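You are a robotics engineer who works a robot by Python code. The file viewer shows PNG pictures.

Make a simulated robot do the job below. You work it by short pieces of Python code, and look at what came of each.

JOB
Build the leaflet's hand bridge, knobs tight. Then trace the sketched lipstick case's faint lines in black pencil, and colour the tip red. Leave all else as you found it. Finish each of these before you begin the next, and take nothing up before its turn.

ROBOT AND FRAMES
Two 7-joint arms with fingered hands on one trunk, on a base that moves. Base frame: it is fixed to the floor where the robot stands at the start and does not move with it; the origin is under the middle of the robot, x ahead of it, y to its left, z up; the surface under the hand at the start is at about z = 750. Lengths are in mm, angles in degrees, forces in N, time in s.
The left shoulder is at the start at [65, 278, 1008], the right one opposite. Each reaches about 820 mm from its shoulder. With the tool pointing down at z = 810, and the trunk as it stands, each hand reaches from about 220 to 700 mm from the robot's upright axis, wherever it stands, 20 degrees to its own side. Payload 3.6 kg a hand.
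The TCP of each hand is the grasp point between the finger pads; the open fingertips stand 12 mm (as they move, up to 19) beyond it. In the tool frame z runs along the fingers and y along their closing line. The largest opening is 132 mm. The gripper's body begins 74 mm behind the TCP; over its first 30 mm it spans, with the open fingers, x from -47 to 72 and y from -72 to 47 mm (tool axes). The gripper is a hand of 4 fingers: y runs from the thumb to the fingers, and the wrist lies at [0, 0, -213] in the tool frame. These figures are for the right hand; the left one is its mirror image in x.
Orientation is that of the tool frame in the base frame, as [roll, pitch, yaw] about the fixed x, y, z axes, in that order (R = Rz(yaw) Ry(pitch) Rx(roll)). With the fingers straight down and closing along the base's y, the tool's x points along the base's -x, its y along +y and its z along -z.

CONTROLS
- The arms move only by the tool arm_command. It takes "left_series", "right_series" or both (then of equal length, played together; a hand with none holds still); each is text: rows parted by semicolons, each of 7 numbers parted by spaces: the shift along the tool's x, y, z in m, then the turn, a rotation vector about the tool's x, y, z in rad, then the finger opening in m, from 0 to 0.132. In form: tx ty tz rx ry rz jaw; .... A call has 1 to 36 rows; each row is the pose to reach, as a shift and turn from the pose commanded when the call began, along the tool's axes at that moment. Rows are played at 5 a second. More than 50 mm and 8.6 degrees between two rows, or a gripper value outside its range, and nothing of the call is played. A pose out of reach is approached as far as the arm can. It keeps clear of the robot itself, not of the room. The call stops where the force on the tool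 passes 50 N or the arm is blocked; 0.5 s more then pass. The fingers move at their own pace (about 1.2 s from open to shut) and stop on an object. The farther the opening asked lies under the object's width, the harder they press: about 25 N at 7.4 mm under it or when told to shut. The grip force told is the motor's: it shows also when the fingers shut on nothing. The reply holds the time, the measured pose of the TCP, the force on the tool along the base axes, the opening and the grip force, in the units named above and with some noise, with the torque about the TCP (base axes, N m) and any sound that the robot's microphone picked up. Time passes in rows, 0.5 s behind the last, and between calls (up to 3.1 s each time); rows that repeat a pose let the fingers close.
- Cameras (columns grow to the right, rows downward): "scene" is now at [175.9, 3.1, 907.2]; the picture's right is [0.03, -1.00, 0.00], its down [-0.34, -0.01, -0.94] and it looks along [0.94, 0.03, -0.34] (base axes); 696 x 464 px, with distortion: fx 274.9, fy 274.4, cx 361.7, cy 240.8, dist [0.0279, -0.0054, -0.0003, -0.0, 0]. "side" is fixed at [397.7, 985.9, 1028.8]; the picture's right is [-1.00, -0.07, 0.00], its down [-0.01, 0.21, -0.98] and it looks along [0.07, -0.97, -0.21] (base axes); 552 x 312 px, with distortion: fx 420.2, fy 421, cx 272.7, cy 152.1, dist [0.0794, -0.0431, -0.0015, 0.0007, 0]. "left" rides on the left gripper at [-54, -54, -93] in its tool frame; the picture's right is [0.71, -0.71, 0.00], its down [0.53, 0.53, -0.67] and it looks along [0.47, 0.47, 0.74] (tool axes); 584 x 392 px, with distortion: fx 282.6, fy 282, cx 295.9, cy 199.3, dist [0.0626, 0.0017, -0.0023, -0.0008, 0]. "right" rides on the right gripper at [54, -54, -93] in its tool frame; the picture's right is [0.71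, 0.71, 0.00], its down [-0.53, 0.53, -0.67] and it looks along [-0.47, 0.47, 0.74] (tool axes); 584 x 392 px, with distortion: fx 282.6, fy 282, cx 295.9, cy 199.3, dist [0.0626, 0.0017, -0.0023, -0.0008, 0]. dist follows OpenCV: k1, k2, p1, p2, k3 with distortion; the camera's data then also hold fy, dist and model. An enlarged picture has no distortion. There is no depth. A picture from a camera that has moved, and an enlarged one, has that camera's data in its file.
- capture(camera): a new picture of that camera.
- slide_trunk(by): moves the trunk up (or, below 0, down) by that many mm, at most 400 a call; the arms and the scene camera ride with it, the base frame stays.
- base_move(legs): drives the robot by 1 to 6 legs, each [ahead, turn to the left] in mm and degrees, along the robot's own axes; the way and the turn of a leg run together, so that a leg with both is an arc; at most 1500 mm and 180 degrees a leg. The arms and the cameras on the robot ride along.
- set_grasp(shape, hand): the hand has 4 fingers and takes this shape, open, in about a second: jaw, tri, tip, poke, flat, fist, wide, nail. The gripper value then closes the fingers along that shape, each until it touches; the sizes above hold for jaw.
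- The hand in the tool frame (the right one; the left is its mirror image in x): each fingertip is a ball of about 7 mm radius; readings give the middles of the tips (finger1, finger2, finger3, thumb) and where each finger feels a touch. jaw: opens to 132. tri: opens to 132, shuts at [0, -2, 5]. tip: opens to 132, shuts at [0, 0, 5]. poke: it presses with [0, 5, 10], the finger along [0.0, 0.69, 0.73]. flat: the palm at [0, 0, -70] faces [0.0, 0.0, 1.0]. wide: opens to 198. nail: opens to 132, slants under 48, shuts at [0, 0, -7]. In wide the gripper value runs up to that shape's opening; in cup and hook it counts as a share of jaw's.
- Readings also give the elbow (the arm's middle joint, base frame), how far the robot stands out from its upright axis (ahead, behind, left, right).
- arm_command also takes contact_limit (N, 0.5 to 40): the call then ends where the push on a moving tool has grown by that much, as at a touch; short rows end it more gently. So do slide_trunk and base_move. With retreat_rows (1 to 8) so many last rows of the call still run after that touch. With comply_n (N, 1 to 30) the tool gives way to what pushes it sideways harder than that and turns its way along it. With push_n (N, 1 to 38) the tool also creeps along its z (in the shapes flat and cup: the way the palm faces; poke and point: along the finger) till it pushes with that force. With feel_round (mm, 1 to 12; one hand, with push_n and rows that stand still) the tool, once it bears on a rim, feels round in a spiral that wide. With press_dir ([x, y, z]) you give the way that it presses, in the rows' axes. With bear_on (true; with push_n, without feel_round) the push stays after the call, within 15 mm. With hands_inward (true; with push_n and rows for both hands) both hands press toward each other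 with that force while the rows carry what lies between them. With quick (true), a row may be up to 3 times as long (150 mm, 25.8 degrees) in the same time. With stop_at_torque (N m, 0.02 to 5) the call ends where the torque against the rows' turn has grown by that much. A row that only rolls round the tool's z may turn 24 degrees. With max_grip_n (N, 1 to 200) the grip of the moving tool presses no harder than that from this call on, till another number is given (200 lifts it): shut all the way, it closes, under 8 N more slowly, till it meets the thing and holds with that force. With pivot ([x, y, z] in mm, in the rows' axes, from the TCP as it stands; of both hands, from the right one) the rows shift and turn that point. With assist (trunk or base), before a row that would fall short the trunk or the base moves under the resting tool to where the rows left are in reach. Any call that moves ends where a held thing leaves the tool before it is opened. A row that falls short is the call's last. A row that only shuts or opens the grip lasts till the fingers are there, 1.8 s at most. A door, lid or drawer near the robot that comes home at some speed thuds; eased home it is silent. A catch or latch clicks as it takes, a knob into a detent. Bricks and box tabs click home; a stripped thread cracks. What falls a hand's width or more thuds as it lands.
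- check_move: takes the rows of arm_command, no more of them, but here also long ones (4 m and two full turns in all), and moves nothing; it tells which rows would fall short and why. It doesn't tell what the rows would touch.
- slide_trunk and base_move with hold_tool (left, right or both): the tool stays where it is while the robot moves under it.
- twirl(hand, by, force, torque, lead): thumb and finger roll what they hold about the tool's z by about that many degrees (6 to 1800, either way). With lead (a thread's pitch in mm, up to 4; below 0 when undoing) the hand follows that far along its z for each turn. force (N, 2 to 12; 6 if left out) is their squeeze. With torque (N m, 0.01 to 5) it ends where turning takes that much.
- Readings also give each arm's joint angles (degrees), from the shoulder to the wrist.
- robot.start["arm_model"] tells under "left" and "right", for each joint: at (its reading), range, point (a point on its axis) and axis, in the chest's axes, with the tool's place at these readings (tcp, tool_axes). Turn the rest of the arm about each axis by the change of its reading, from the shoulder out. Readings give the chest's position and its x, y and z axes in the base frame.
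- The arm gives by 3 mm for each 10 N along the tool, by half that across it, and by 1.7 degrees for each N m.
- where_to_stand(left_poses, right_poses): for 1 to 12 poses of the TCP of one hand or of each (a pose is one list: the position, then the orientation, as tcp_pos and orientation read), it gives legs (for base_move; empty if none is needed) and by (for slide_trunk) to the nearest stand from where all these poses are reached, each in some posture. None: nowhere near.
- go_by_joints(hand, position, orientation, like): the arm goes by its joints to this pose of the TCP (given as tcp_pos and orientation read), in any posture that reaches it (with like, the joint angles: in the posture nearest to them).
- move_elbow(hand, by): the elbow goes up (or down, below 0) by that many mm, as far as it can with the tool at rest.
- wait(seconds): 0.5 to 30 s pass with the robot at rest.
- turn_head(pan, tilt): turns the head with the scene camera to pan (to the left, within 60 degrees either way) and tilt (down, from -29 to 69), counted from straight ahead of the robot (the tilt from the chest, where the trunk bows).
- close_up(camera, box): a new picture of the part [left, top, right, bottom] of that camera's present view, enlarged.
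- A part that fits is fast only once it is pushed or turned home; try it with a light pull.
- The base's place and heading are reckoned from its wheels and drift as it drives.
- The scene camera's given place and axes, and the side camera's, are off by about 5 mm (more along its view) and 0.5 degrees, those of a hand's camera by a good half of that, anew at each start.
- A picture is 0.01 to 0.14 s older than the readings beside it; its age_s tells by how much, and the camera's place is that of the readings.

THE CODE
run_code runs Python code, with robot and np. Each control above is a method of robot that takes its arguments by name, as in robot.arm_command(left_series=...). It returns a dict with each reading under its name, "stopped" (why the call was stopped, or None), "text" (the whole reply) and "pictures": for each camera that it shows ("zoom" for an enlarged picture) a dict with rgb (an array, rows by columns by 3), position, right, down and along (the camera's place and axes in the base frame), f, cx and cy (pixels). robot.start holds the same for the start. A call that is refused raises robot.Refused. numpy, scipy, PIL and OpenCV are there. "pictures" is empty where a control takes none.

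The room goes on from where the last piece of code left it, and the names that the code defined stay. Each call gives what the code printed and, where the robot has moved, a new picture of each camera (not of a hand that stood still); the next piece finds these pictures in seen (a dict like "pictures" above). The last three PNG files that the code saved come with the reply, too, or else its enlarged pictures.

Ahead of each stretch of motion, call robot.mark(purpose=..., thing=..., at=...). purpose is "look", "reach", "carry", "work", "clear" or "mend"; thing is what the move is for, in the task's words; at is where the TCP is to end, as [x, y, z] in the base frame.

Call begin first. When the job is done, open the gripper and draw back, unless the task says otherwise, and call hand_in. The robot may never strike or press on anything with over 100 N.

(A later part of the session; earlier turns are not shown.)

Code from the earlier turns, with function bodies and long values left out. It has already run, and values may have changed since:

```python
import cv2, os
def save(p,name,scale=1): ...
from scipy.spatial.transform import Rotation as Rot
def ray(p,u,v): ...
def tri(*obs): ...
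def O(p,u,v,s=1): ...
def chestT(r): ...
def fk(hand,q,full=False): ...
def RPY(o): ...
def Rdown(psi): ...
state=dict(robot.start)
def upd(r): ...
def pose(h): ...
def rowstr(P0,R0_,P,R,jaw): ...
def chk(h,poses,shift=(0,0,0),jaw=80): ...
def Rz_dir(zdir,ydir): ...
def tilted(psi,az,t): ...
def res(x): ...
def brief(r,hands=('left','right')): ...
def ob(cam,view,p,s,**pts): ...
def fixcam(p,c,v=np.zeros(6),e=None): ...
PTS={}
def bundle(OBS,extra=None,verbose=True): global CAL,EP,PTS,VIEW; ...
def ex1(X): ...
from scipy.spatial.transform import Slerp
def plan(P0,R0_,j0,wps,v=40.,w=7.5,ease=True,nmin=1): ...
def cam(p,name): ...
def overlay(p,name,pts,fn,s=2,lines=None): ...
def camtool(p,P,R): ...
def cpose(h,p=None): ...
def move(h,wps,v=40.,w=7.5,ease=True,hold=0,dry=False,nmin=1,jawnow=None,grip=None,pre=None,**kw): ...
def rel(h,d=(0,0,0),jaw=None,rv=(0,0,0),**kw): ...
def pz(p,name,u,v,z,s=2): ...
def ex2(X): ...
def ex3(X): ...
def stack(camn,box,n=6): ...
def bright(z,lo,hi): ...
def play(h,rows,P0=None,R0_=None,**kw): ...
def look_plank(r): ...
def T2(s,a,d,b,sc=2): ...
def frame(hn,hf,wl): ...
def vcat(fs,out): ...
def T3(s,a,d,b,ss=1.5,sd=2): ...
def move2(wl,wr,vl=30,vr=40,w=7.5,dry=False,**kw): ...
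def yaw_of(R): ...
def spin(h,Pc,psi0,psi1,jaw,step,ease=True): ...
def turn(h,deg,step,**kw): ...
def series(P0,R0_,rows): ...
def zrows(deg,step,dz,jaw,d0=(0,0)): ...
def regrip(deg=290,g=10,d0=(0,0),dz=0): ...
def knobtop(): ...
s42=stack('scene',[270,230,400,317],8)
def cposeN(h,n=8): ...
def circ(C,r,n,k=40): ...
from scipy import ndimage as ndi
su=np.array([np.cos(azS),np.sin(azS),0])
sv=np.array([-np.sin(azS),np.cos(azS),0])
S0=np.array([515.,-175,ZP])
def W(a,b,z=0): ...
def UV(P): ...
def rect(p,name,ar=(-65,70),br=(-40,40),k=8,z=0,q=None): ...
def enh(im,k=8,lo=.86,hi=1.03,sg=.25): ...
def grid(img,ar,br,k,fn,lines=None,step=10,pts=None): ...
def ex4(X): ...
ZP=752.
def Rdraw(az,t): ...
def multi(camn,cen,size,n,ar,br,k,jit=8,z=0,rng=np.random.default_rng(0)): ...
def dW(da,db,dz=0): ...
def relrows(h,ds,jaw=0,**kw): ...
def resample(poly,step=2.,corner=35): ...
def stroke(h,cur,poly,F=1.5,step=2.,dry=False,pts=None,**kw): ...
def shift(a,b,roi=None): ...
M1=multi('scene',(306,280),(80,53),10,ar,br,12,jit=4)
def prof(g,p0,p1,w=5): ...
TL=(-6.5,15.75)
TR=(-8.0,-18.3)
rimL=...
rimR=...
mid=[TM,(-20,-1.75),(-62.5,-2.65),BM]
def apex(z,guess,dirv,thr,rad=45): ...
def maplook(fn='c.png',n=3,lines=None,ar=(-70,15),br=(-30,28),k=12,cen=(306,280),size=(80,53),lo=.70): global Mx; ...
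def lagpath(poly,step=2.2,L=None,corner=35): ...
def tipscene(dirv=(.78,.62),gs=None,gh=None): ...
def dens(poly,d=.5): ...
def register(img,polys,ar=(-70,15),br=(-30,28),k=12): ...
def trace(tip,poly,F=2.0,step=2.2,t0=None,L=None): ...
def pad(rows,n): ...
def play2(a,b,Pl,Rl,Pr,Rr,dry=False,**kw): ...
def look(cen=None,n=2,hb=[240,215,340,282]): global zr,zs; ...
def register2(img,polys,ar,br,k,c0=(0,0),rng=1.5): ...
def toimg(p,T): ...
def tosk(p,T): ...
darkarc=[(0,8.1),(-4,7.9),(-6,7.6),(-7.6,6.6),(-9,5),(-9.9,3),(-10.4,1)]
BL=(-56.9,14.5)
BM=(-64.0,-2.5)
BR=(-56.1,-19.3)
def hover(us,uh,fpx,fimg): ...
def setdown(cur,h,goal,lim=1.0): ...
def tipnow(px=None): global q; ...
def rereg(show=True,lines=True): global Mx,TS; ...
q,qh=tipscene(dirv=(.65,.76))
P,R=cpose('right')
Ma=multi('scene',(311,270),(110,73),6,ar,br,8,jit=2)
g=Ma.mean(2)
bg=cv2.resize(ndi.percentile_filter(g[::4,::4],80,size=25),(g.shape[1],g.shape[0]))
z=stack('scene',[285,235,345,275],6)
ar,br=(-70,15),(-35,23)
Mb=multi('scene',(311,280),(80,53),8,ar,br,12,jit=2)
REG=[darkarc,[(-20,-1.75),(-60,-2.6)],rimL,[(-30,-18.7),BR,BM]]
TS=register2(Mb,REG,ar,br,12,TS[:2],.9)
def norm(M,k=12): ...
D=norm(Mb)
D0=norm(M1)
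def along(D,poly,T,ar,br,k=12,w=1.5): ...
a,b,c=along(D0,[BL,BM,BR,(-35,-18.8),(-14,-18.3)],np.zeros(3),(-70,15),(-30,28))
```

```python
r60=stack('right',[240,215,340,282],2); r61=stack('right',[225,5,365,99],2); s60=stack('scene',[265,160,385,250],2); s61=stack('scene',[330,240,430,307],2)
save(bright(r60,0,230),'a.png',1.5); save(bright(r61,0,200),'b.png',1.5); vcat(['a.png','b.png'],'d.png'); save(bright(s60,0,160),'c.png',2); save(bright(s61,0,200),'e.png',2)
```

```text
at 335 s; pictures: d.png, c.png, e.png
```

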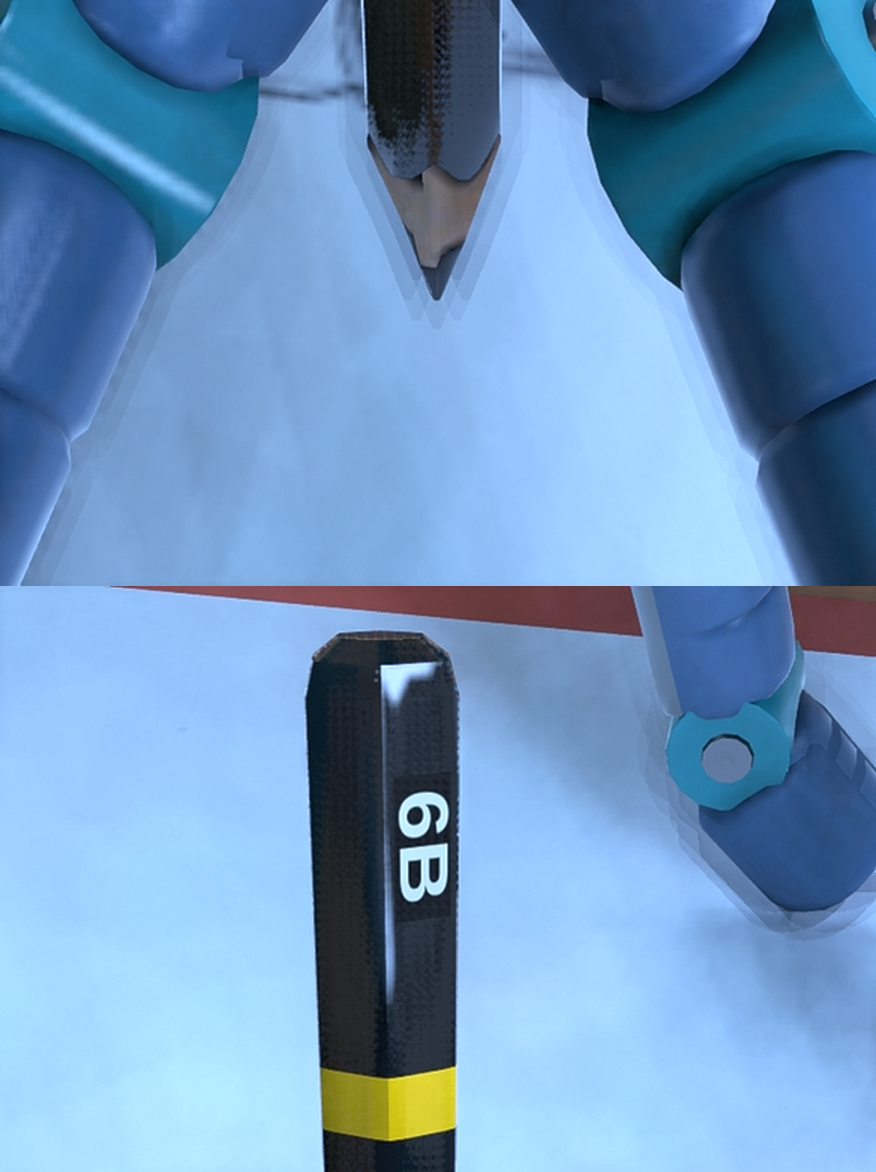

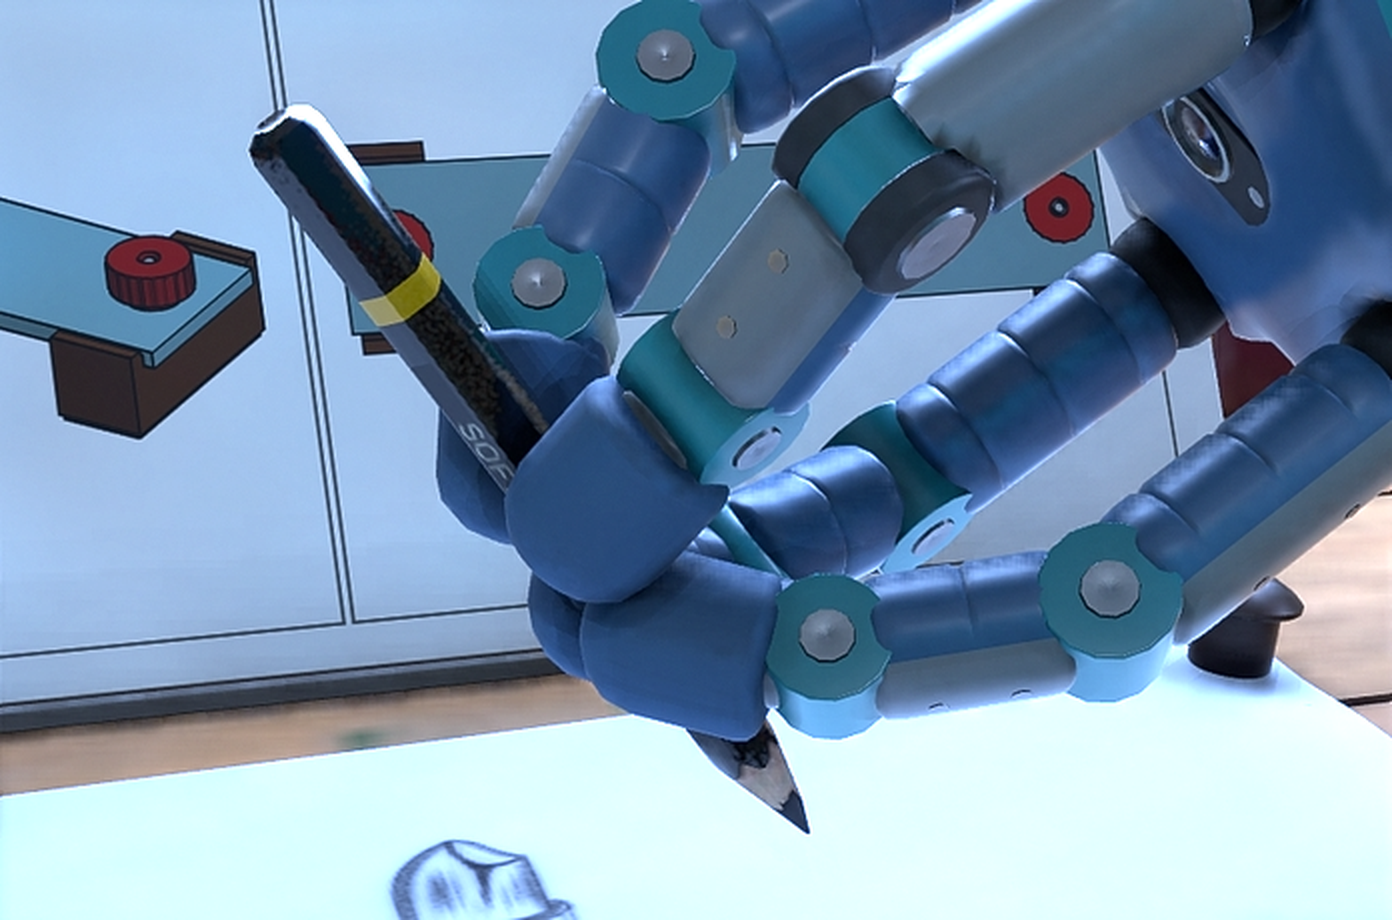

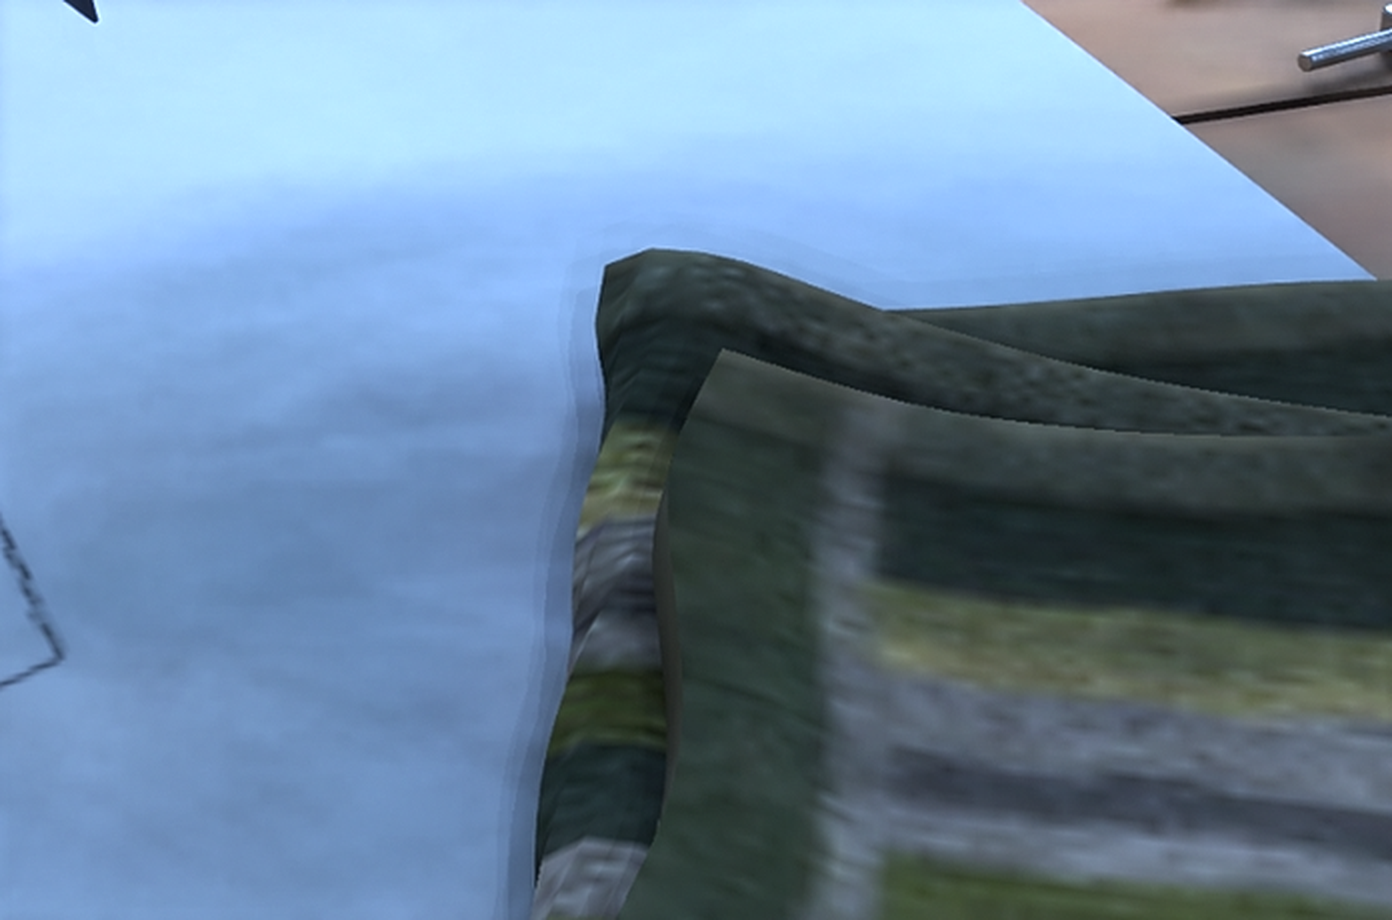

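```python
P,R=cpose('right')
Xt,e=tri(O(cam(r60,'right'),436,300,1.5),O(cam(s60,'scene'),808,833,2)); Xr,e2=tri(O(cam(r61,'right'),380,50,1.5),O(cam(s60,'scene'),268,122,2))
tipT=R.T@(Xt-P); rearT=R.T@(Xr-P); print(tipT,rearT,e,e2,np.linalg.norm(Xt-Xr))
c0=pz(s42,'scene',988,335,757); c1=pz(s61,'scene',605,266,757); print('cloth corner',UV(c0),UV(c1),UV(c1)-UV(c0))
tip0=PTS['ptip']; print('tip as found',tip0,UV(tip0))
tipG=W(*toimg((-14.5,-1.5),TS),2.0); print('tip goal',tipG,UV(tipG),np.linalg.norm(tipG-tip0))
u=(tipT-rearT)/np.linalg.norm(tipT-rearT); slope=np.degrees(np.arcsin(u[2])); azT=np.degrees(np.arctan2(u[1],u[0])); print(slope,azT)
azG=37.3; Rp=tilted(azG+azT,azG+180,7-slope); print('pencil dir',Rp@u,np.degrees(np.arctan2((Rp@u)[1],(Rp@u)[0])))
Pp=tipG-Rp@tipT; print('TCP for rest',Pp)
tips=np.array([[11.3,0.7,5.1],[1,11.5,5],[-8.5,-.3,4.3],[0,-8.5,4.3]]); print([(Pp+Rp@t).round(1).tolist() for t in tips], 'ball centre height at touch when picked',765.4-5-ZP)
```

```text
[-29.23  29.73   1.04] [ 37.71 -38.17   8.31] [0.8, 0.8] [0.6, 0.6] 95.62913128940511
cloth corner [-21.98 -66.17] [-18.83 -80.32] [  3.15 -14.15]
tip as found [ 506.31 -164.36  753.92] [-11.76   7.1 ]
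tip goal [ 500.3  -178.07  754.  ] [-12.81  -7.84] 14.97501969735925
-4.357766380079242 134.59618286361984
pencil dir [ 0.79  0.6  -0.12] 37.30000000000001
TCP for rest [ 467.98 -202.76  763.23]
[[456.2, -201.0, 759.7], [467.7, -191.9, 756.9], [475.6, -204.8, 757.9], [466.2, -211.6, 760.2]] ball centre height at touch when picked 8.399999999999977
at 335 s; pictures: none, as the robot has not moved
```

```python
Rp=tilted(azG+azT,azG+180,8.5); Pp=tipG-Rp@tipT; Pp[2]=768.4
Rm=Slerp([0,1],Rot.from_matrix([R,Rp]))(0.8).as_matrix()
wps=[(Pp+[3,1,36],Rm,0),(Pp+[0,0,14],Rp,0),(Pp+[0,0,4],Rp,0)]
rows=move('right',wps,v=14,w=8,dry=True)
for Pq,Rr,_ in rows[::2]+rows[-1:]: print(Pq.round(0),(Pq+Rr@tipT).round(0),(Pq+Rr@rearT).round(0),UV(Pq+Rr@np.array([54,-54,-93.])).round(0),(Pq-213*Rr[:,2]).round(0))
print(state['left_tcp_pos'],state['left_elbow'])
```

```text
21 rows: every row is in reach
right fingertips at the last pose, as now bent (base frame): [[456.0, -203.0, 768.0], [469.0, -194.0, 766.0], [475.0, -206.0, 767.0], [466.0, -213.0, 769.0]]
[ 501. -196.  814.] [ 500. -215.  777.] [ 503. -163.  857.] [  1. -69.] [ 478. -381.  916.]
[ 497. -197.  813.] [ 504. -217.  777.] [ 486. -162.  853.] [ -6. -67.] [ 505. -377.  926.]
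[ 492. -198.  811.] [ 509. -218.  779.] [ 470. -164.  848.] [-15. -66.] [ 529. -364.  939.]
[ 488. -198.  810.] [ 512. -216.  781.] [ 455. -169.  841.] [-25. -66.] [ 547. -345.  953.]
[ 484. -199.  809.] [ 515. -212.  783.] [ 441. -177.  834.] [-35. -68.] [ 557. -321.  968.]
[ 480. -200.  807.] [ 516. -206.  786.] [ 431. -188.  827.] [-44. -71.] [ 560. -292.  982.]
[ 477. -201.  806.] [ 515. -200.  789.] [ 424. -199.  819.] [-52. -75.] [ 555. -262.  994.]
[ 475. -201.  804.] [ 513. -192.  791.] [ 422. -211.  812.] [-59. -80.] [ 543. -232. 1004.]
[ 469. -202.  795.] [ 506. -185.  785.] [ 420. -224.  798.] [-66. -87.] [ 519. -206. 1002.]
[ 468. -203.  784.] [ 501. -178.  777.] [ 425. -236.  784.] [-69. -94.] [ 493. -184.  995.]
[ 468. -203.  772.] [ 500. -178.  765.] [ 424. -236.  772.] [-69. -94.] [ 493. -184.  983.]
[ 468. -203.  772.] [ 500. -178.  765.] [ 424. -236.  772.] [-69. -94.] [ 493. -184.  983.]
[597.0, -83.8, 765.3] [467.3, 175.7, 993.1]
at 335 s; pictures: scene, side
```

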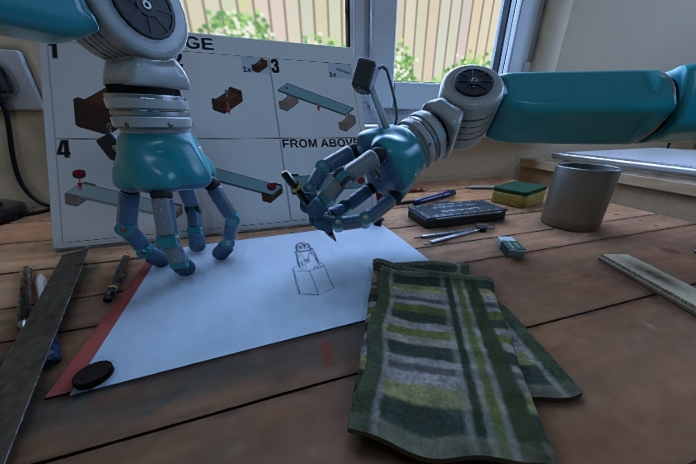

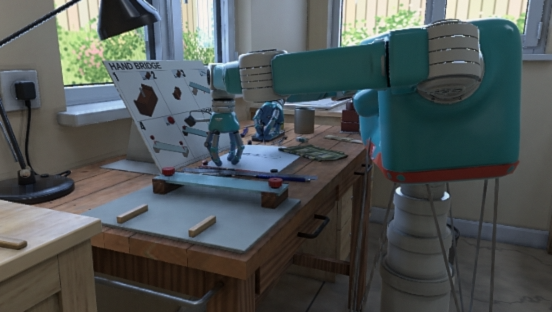

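```python
robot.mark(purpose='carry',thing='black pencil',at=Pp.round().tolist())
r=move('right',wps,v=14,w=8)
print({k:v for k,v in r.items() if 'press' in k or 'left_ft' in k},r['right_elbow'])
s62=stack('scene',[275,220,415,313],2); save(bright(s62,0,230),'a.png',2)
```

```text
t=339.5 stopped=None
right pos [467.4, -203.5, 772.2] ori [-173.7, -6.2, 171.4] F [0.0, 0.4, 0.6] M [0.02, 0.01, 0.04] w 8.1 gf 24.2
  cam pose [ 467.25 -204.    772.11] [-173.85, -6.1, 171.49] | tips [[11.3, 0.7, 5.1], [1.0, 11.5, 5.0], [-8.2, -0.5, 4.1], [-0.5, -7.9, 3.9]] {'right_touch': [[8.2, -2.0, 5.0], [-1.7, 8.1, 4.3], [-5.7, 2.6, 4.4], [1.7, -5.9, 4.7]]}
{'left_ft_force': [0.8, 1.4, 6.1], 'left_still pressing with': 6} [419.0, -463.5, 974.8]
at 339 s; pictures: scene, right, side, a.png
```

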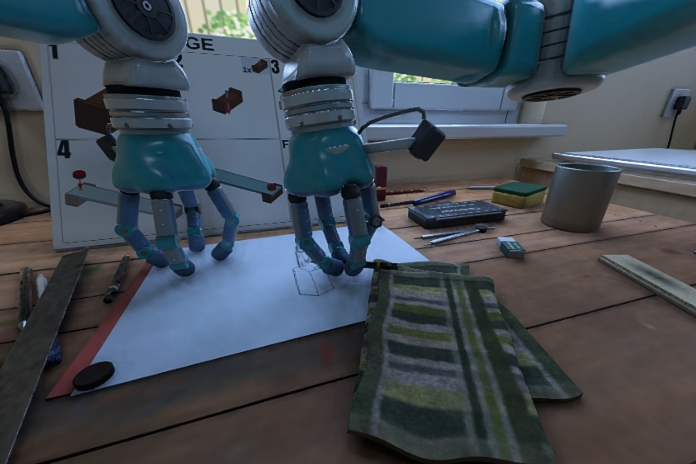

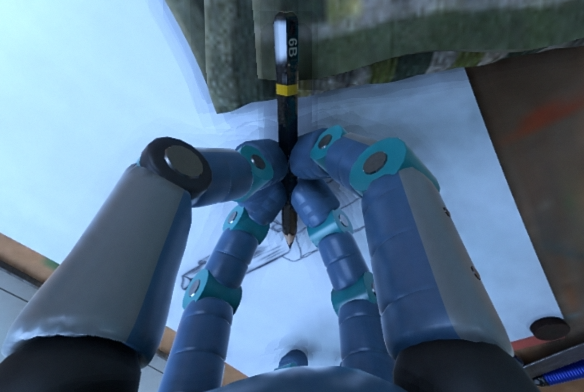

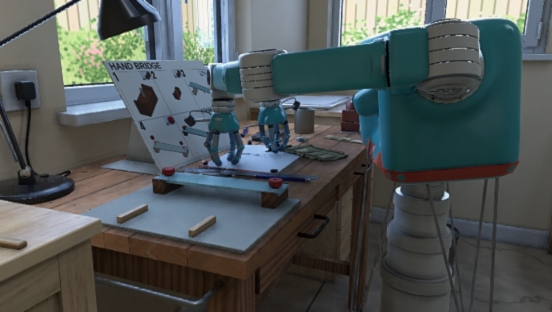

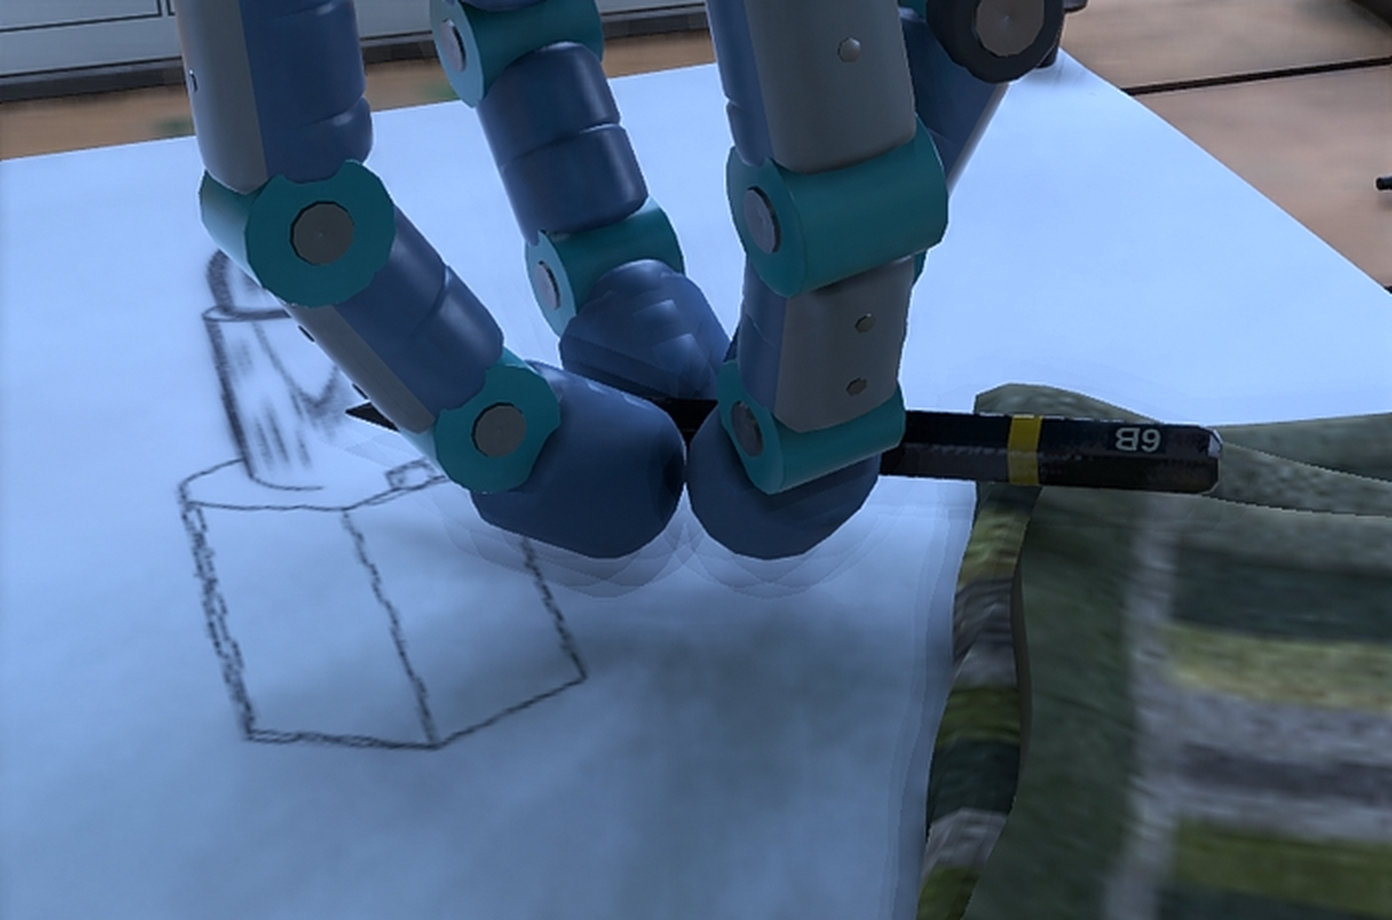

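```python
P,R=cpose('right')
r=play('right',[(P+[0,0,-2],R,0),(P+[0,0,-3.5],R,0),(P+[0,0,-4.2],R,0)],P,R,contact_limit=2)
P,R=cpose('right')
robot.mark(purpose='clear',thing='black pencil',at=(P+[0,0,30]).round().tolist())
r=play('right',[(P,R,25),(P+[0,0,2],R,28),(P+[0,0,8],R,28),(P+[0,0,19],R,28),(P+[0,0,30],R,28)],P,R)
print({k:v for k,v in r.items() if 'press' in k or 'left_ft' in k or 'sound' in k})
s62=stack('scene',[275,220,415,313],2); save(bright(s62,0,230),'a.png',2)
s63=stack('scene',[365,150,485,230],4); save(bright(s63,0,170),'b.png',2)
```

```text
t=340.6 stopped=None
right pos [467.7, -204.4, 769.0] ori [-173.7, -6.2, 171.4] F [0.1, 0.1, 1.0] M [0.02, -0.02, -0.01] w 8.0 gf 23.6
  cam pose [ 466.85 -204.22  768.48] [-173.78, -6.21, 171.47] | tips [[11.3, 0.7, 5.1], [1.0, 11.5, 5.0], [-8.2, -0.5, 4.1], [-0.5, -7.9, 3.9]] {'right_touch': [[8.1, -1.6, 4.5], [-2.0, 8.3, 4.5], [-6.2, 2.0, 3.7], [2.4, -5.4, 3.7]]}
t=342.9 stopped=None
right pos [466.5, -204.3, 797.3] ori [-173.7, -6.1, 171.5] F [0.3, 0.3, 0.3] M [0.02, -0.03, 0.01] w 27.4 gf 0.1
  cam pose [ 465.66 -205.28  797.02] [-173.69, -6.18, 171.45] | tips [[20.4, -0.5, 4.9], [-0.5, 19.5, 5.0], [-21.2, 0.9, 4.9], [-0.2, -19.8, 5.1]] {}
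{'left_ft_force': [-0.5, -0.2, 5.7], 'left_still pressing with': 6}
at 343 s; pictures: scene, right, side, a.png, b.png
```

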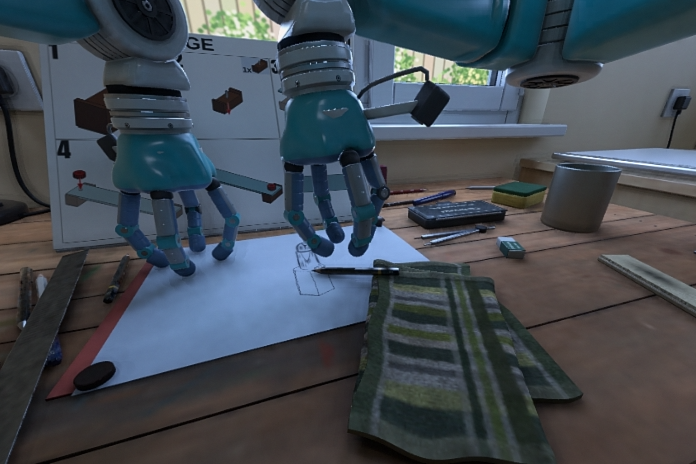

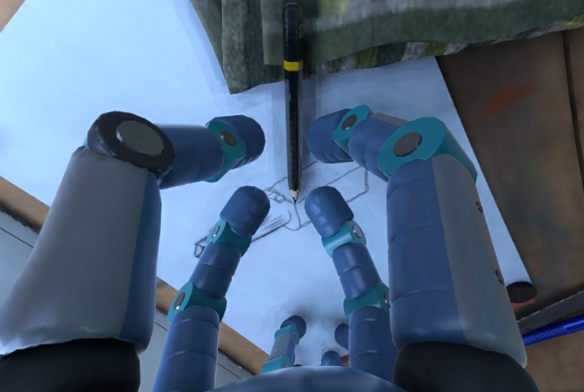

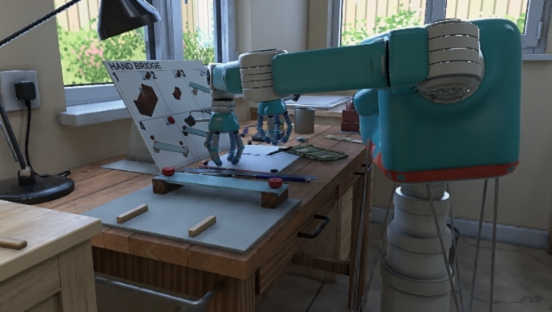

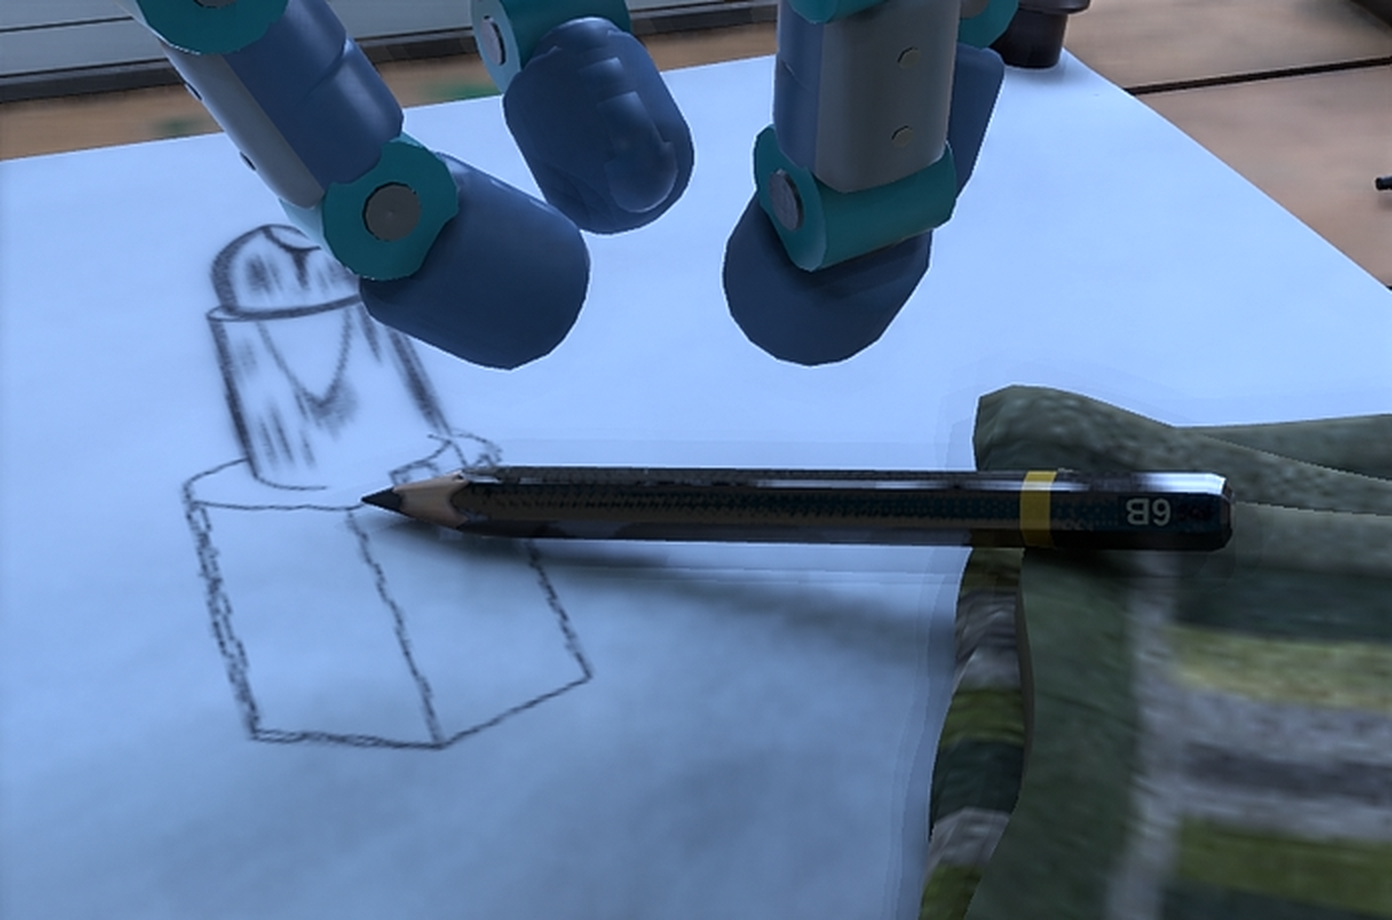

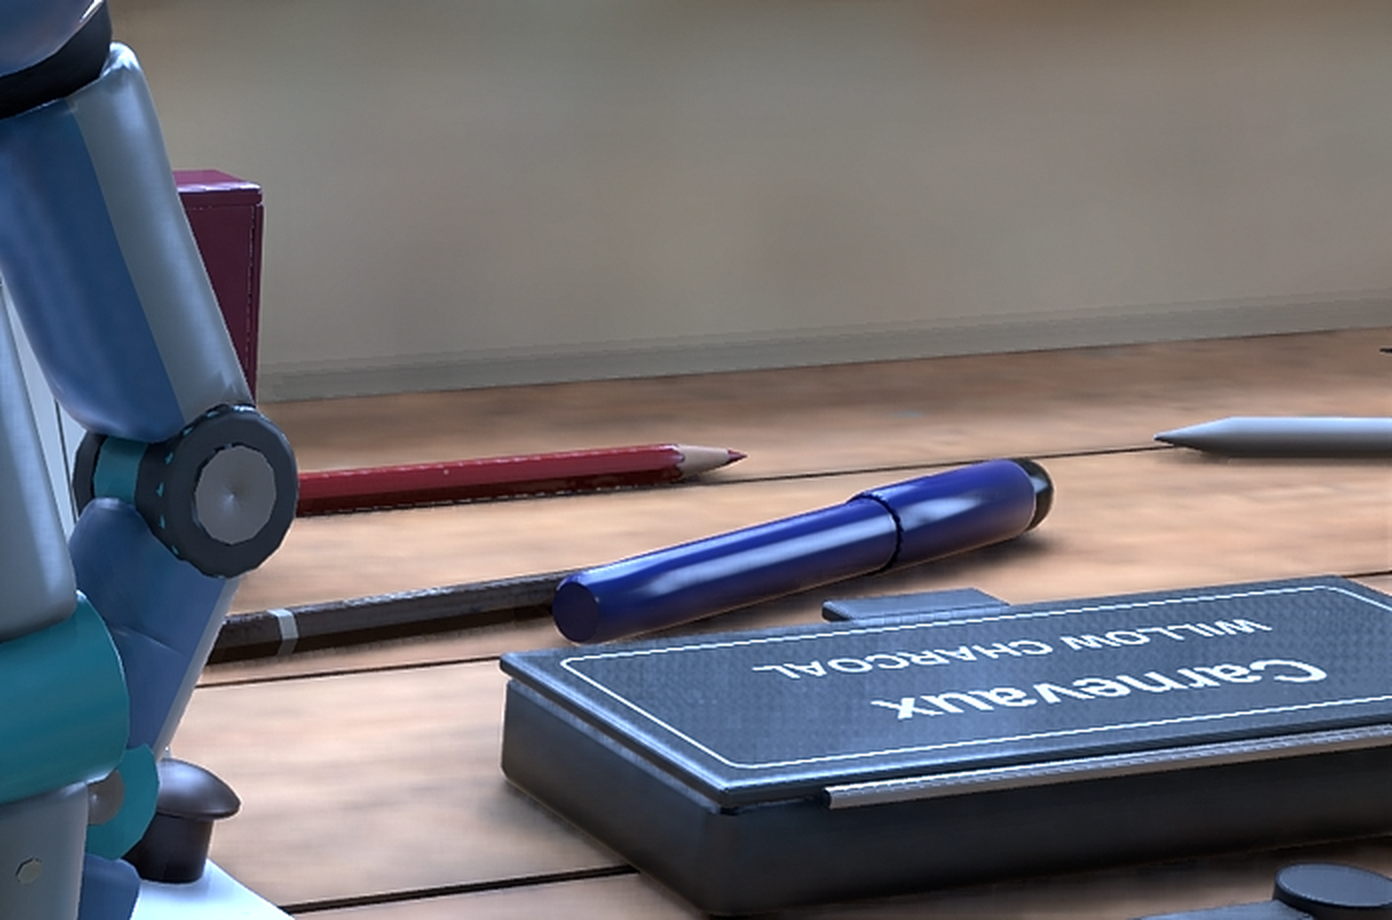

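```python
ps=robot.capture(camera='scene')['pictures']['scene']; pd=robot.capture(camera='side')['pictures']['side']
s64=stack('scene',[380,60,620,220],2); save(bright(s64,0,220),'a.png',2)
d64=stack('side',[20,50,300,208],2); save(bright(d64,0,220),'b.png',2)
Xt=pz(s63,'scene',746,456,754.2); Xm=pz(s63,'scene',320,491,754.2); print(Xt,UV(Xt),Xm,UV(Xm))
for uv in ((300,400),(1300,332)): Xw=pz(s63,'scene',*uv,750.5); print('desk far edge',UV(Xw))
```

```text
[ 664.75 -578.98  754.2 ] [ 276.88 -330.09] [ 695.07 -488.29  754.2 ] [ 274.94 -234.5 ]
desk far edge [ 366.38 -270.51]
desk far edge [ 367.41 -541.42]
at 343 s; pictures: a.png, b.png
```

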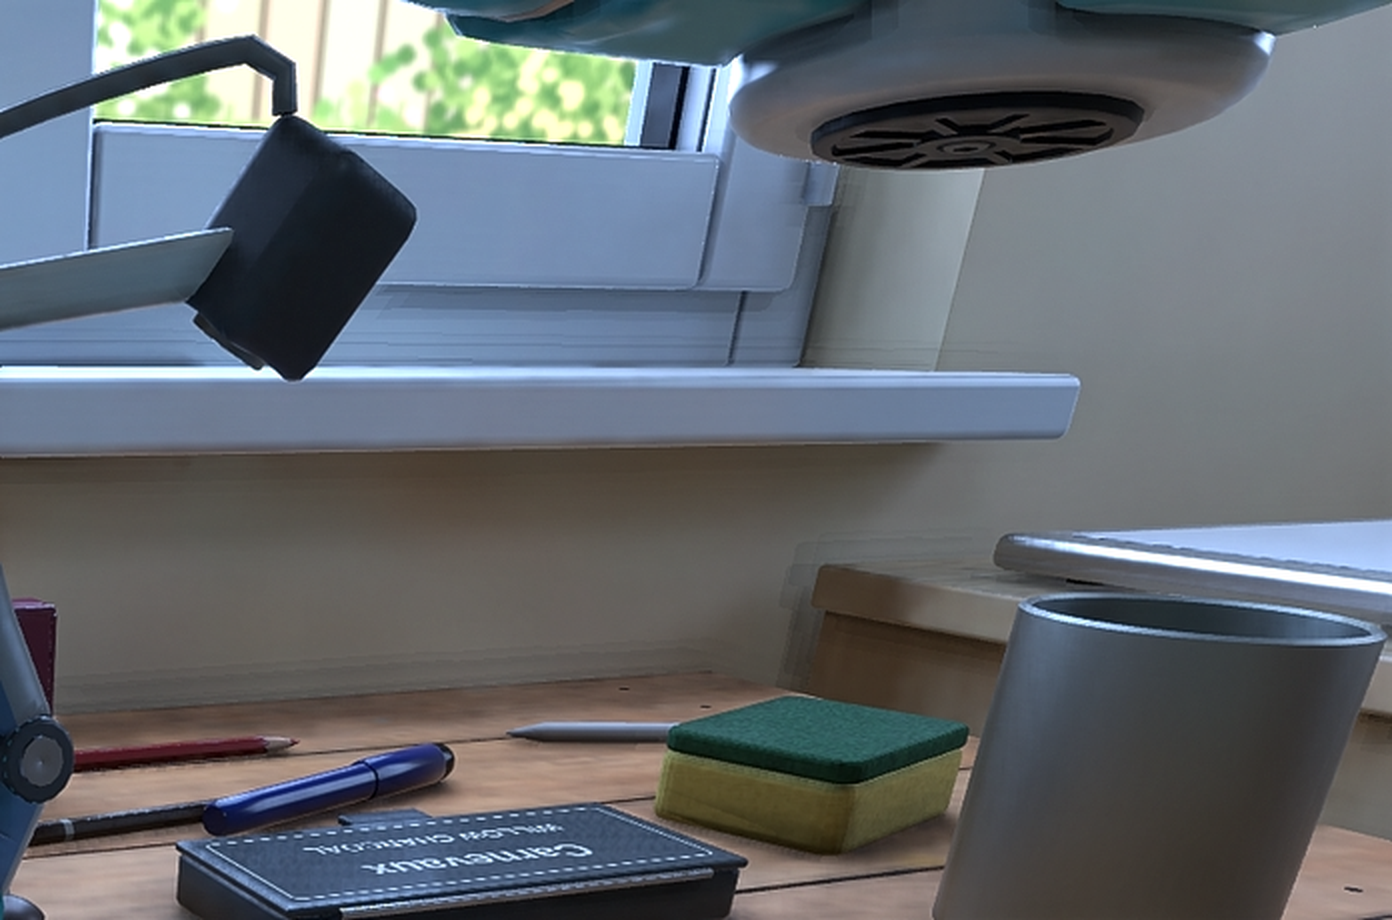

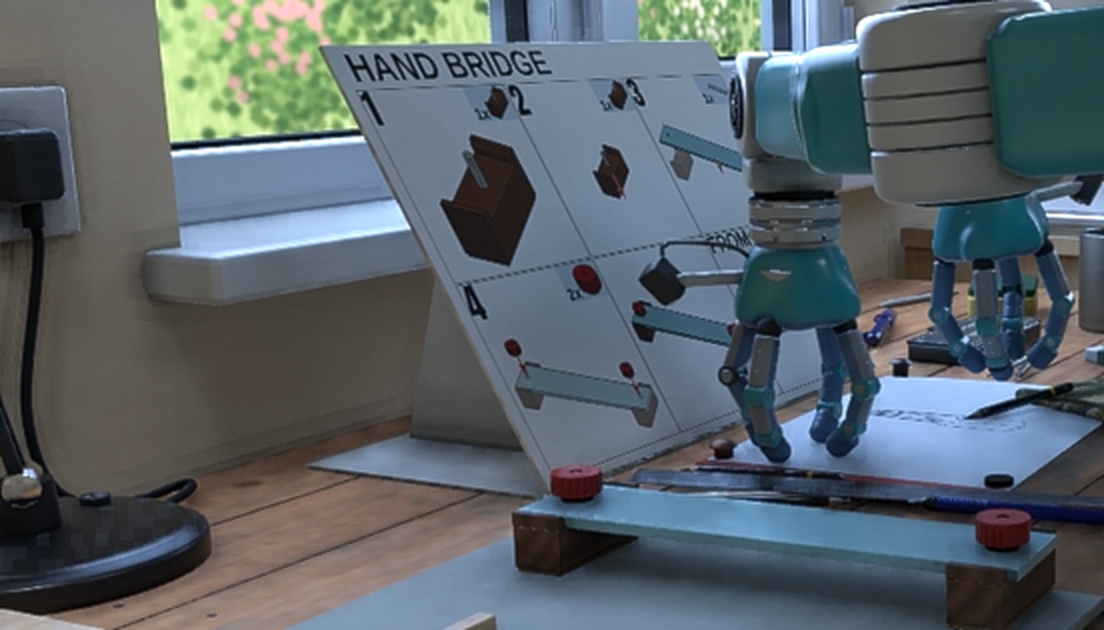

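```python
def plane(p,name,a,b,s=2):
    c=cam(p,name); o,d1=ray(*O(c,*a,s)); _,d2=ray(*O(c,*b,s)); n=np.cross(d1,d2); return n/np.linalg.norm(n),o
for (A,B,C,D_) in ((((0,458),(1060,438),(238,305),(430,267))),((0,379),(1078,379),(238,268),(410,232))):
    n1,o1=plane(s64,'scene',A,B); n2,o2=plane(d64,'side',C,D_)
    for b in (100,-300):
        Xl=np.linalg.solve(np.array([n1,n2,sv]),[n1@o1,n2@o2,b+sv@S0]); print(UV(Xl).round(0),Xl[2].round(0))
o,d=ray(*O(cam(d64,'side'),147,296,2)); o2,d2=ray(*O(cam(d64,'side'),238,305,2))
for aw in (370,385,400):
    t=(aw-UV(o)[0])/(d@su); Xw=o+t*d; t2=(UV(Xw)[1]-UV(o2)[1])/(d2@sv); Xf=o2+t2*d2; print(aw,UV(Xw).round(0),Xw[2].round(0),UV(Xf).round(0),Xf[2].round(0))
s65=stack('scene',[400,180,520,260],3); save(bright(s65,0,170),'a.png',2)
```

```text
[343. 100.] 859.0
[ 366. -300.] 858.0
[334. 100.] 889.0
[ 420. -300.] 886.0
370 [370. 336.] 867.0 [296. 336.] 866.0
385 [385. 324.] 864.0 [310. 324.] 864.0
400 [400. 311.] 861.0 [323. 311.] 861.0
at 343 s; pictures: a.png
```

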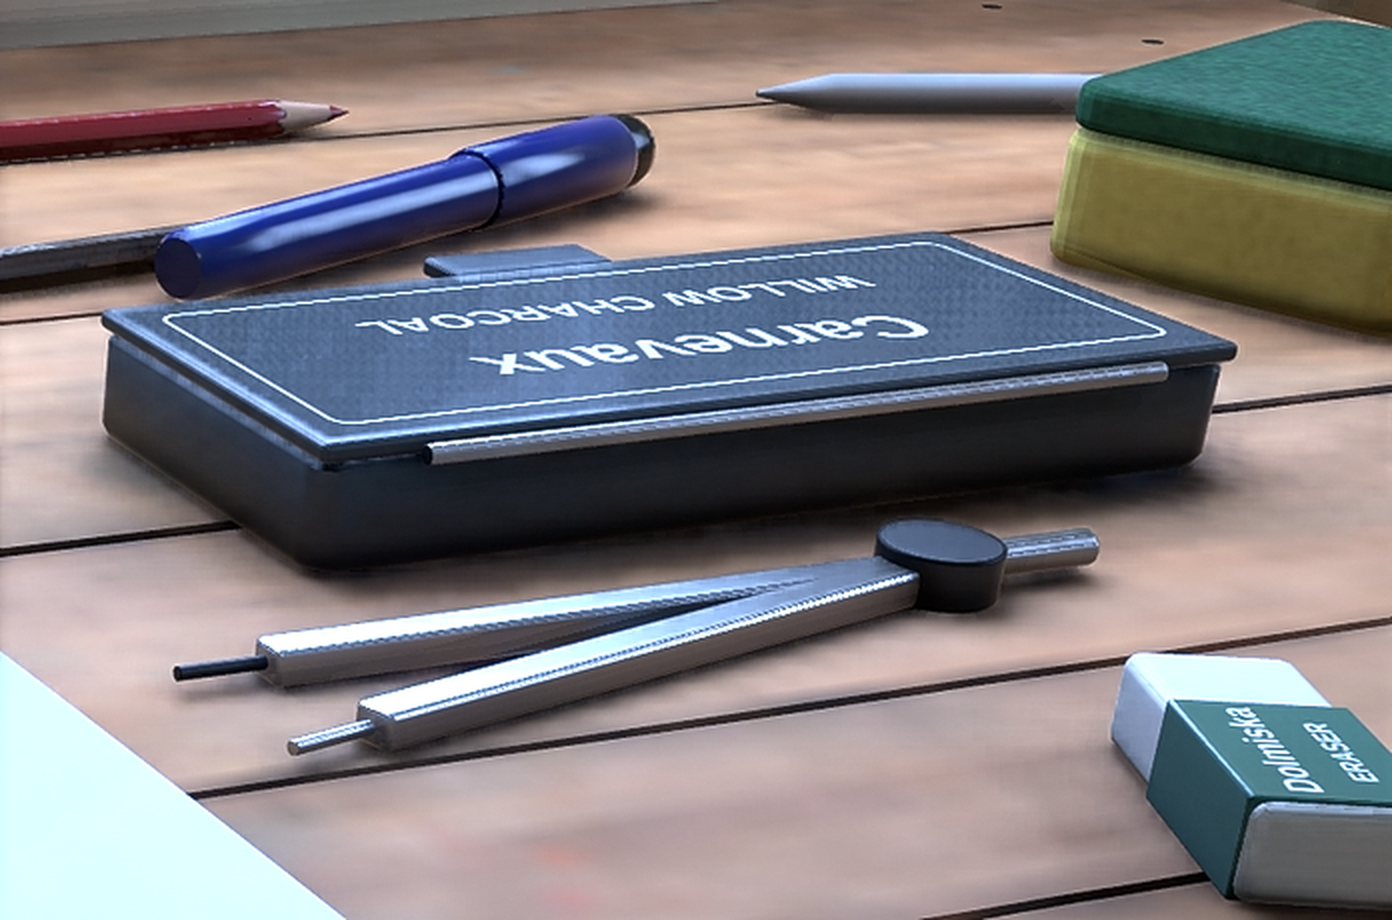

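```python
P,R=cpose('right')
RR=Rdown(26.5); Phv=W(228,-290,885-ZP)
sl=Slerp([0,1],Rot.from_matrix([R,RR]))
wps=[(W(0,-110,850-ZP),sl(.22).as_matrix(),28),(W(120,-270,885-ZP),sl(.7).as_matrix(),28),(Phv,RR,28)]
rows=move('right',wps,v=36,w=8.2,dry=True)
def leafdist(X):
    A=np.array([611,-377,751.]);B=np.array([751,-424,1023.]);t=np.clip((X-A)@(B-A)/((B-A)@(B-A)),0,1); 
    n=np.cross(B-A,sv);n/=np.linalg.norm(n)
    return np.linalg.norm(X-A-t*(B-A)) if (X-A)@sv<0 else abs((X-A)@n)
for Pq,Rr,_ in rows[::2]+rows[-1:]:
    c=Pq+Rr@np.array([54,-54,-93.]); w=Pq-213*Rr[:,2]
    print(Pq.round(0),round(yaw_of(Rr)),UV(c).round(0),'leaflet: tcp',round(leafdist(Pq)),'cam',round(leafdist(c)),'wrist',round(leafdist(w)),'| to left hand',round(np.linalg.norm(c[:2]-[597,-83])))
```

```text
20 rows: every row is in reach
right fingertips at the last pose, as now bent (base frame): [[653.0, -514.0, 882.0], [643.0, -542.0, 882.0], [615.0, -533.0, 881.0], [625.0, -506.0, 881.0]]
[ 467. -214.  804.] 168 [ -70. -101.] leaflet: tcp 192 cam 275 wrist 276 | to left hand 245
[ 473. -251.  830.] 152 [ -66. -121.] leaflet: tcp 189 cam 283 wrist 271 | to left hand 260
[ 484. -297.  853.] 136 [ -49. -145.] leaflet: tcp 177 cam 280 wrist 259 | to left hand 276
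[ 494. -332.  860.] 120 [ -33. -155.] leaflet: tcp 162 cam 268 wrist 244 | to left hand 281
[ 508. -375.  868.] 104 [  -6. -172.] leaflet: tcp 145 cam 247 wrist 227 | to left hand 291
[ 521. -418.  876.] 89 [  27. -191.] leaflet: tcp 140 cam 224 wrist 218 | to left hand 305
[ 534. -453.  882.] 73 [  61. -203.] leaflet: tcp 143 cam 199 wrist 217 | to left hand 318
[ 564. -485.  885.] 57 [ 115. -211.] leaflet: tcp 138 cam 157 wrist 203 | to left hand 332
[ 600. -506.  885.] 41 [ 172. -210.] leaflet: tcp 131 cam 111 wrist 186 | to left hand 348
[ 628. -522.  885.] 28 [ 219. -213.] leaflet: tcp 133 cam 79 wrist 174 | to left hand 370
[ 632. -525.  885.] 27 [ 226. -214.] leaflet: tcp 133 cam 75 wrist 173 | to left hand 374
at 343 s; pictures: scene, side
```

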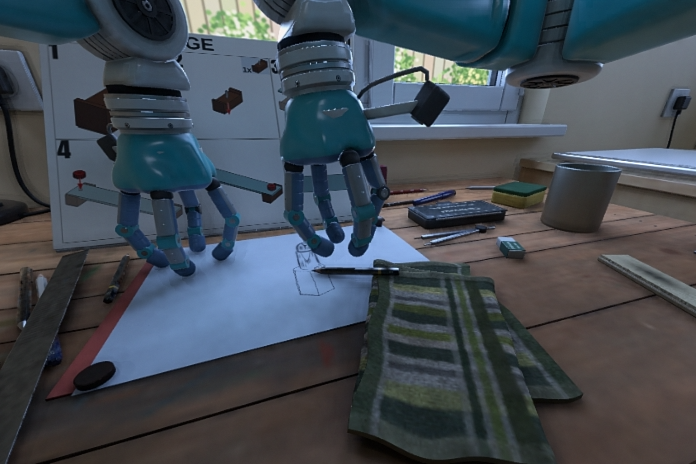

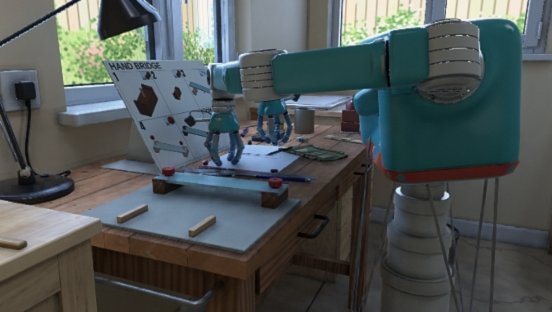

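```python
robot.mark(purpose='reach',thing='red pencil',at=Phv.round().tolist())
r=move('right',wps,v=36,w=8.2)
print({k:v for k,v in r.items() if 'press' in k or 'left_ft' in k or 'sound' in k},r['right_elbow'],r['chest position'],r['right_joint angles'])
pr=robot.capture(camera='right')['pictures']['right']; save(np.clip(pr['rgb']*1.3,0,255).astype(np.uint8),'a.png',2)
```

```text
t=347.4 stopped=None
right pos [632.6, -523.9, 884.7] ori [179.9, -0.3, 26.7] F [-0.1, -0.3, -0.2] M [0.03, 0.01, 0.02] w 27.4 gf 0.0
  cam pose [ 632.77 -524.2   885.81] [179.87, -0.23, 26.67] | tips [[20.4, -0.5, 4.9], [-0.5, 19.5, 5.0], [-21.2, 0.9, 4.9], [-0.2, -19.8, 5.1]] {}
{'left_ft_force': [-0.1, 0.6, 5.9], 'left_still pressing with': 6} [346.8, -538.3, 1052.7] [130.3, 1.4, 1004.6] [76.9, 78.5, -57.6, 68.6, 92.9, -98.6, 71.5]
at 347 s; pictures: scene, right, side, a.png
```

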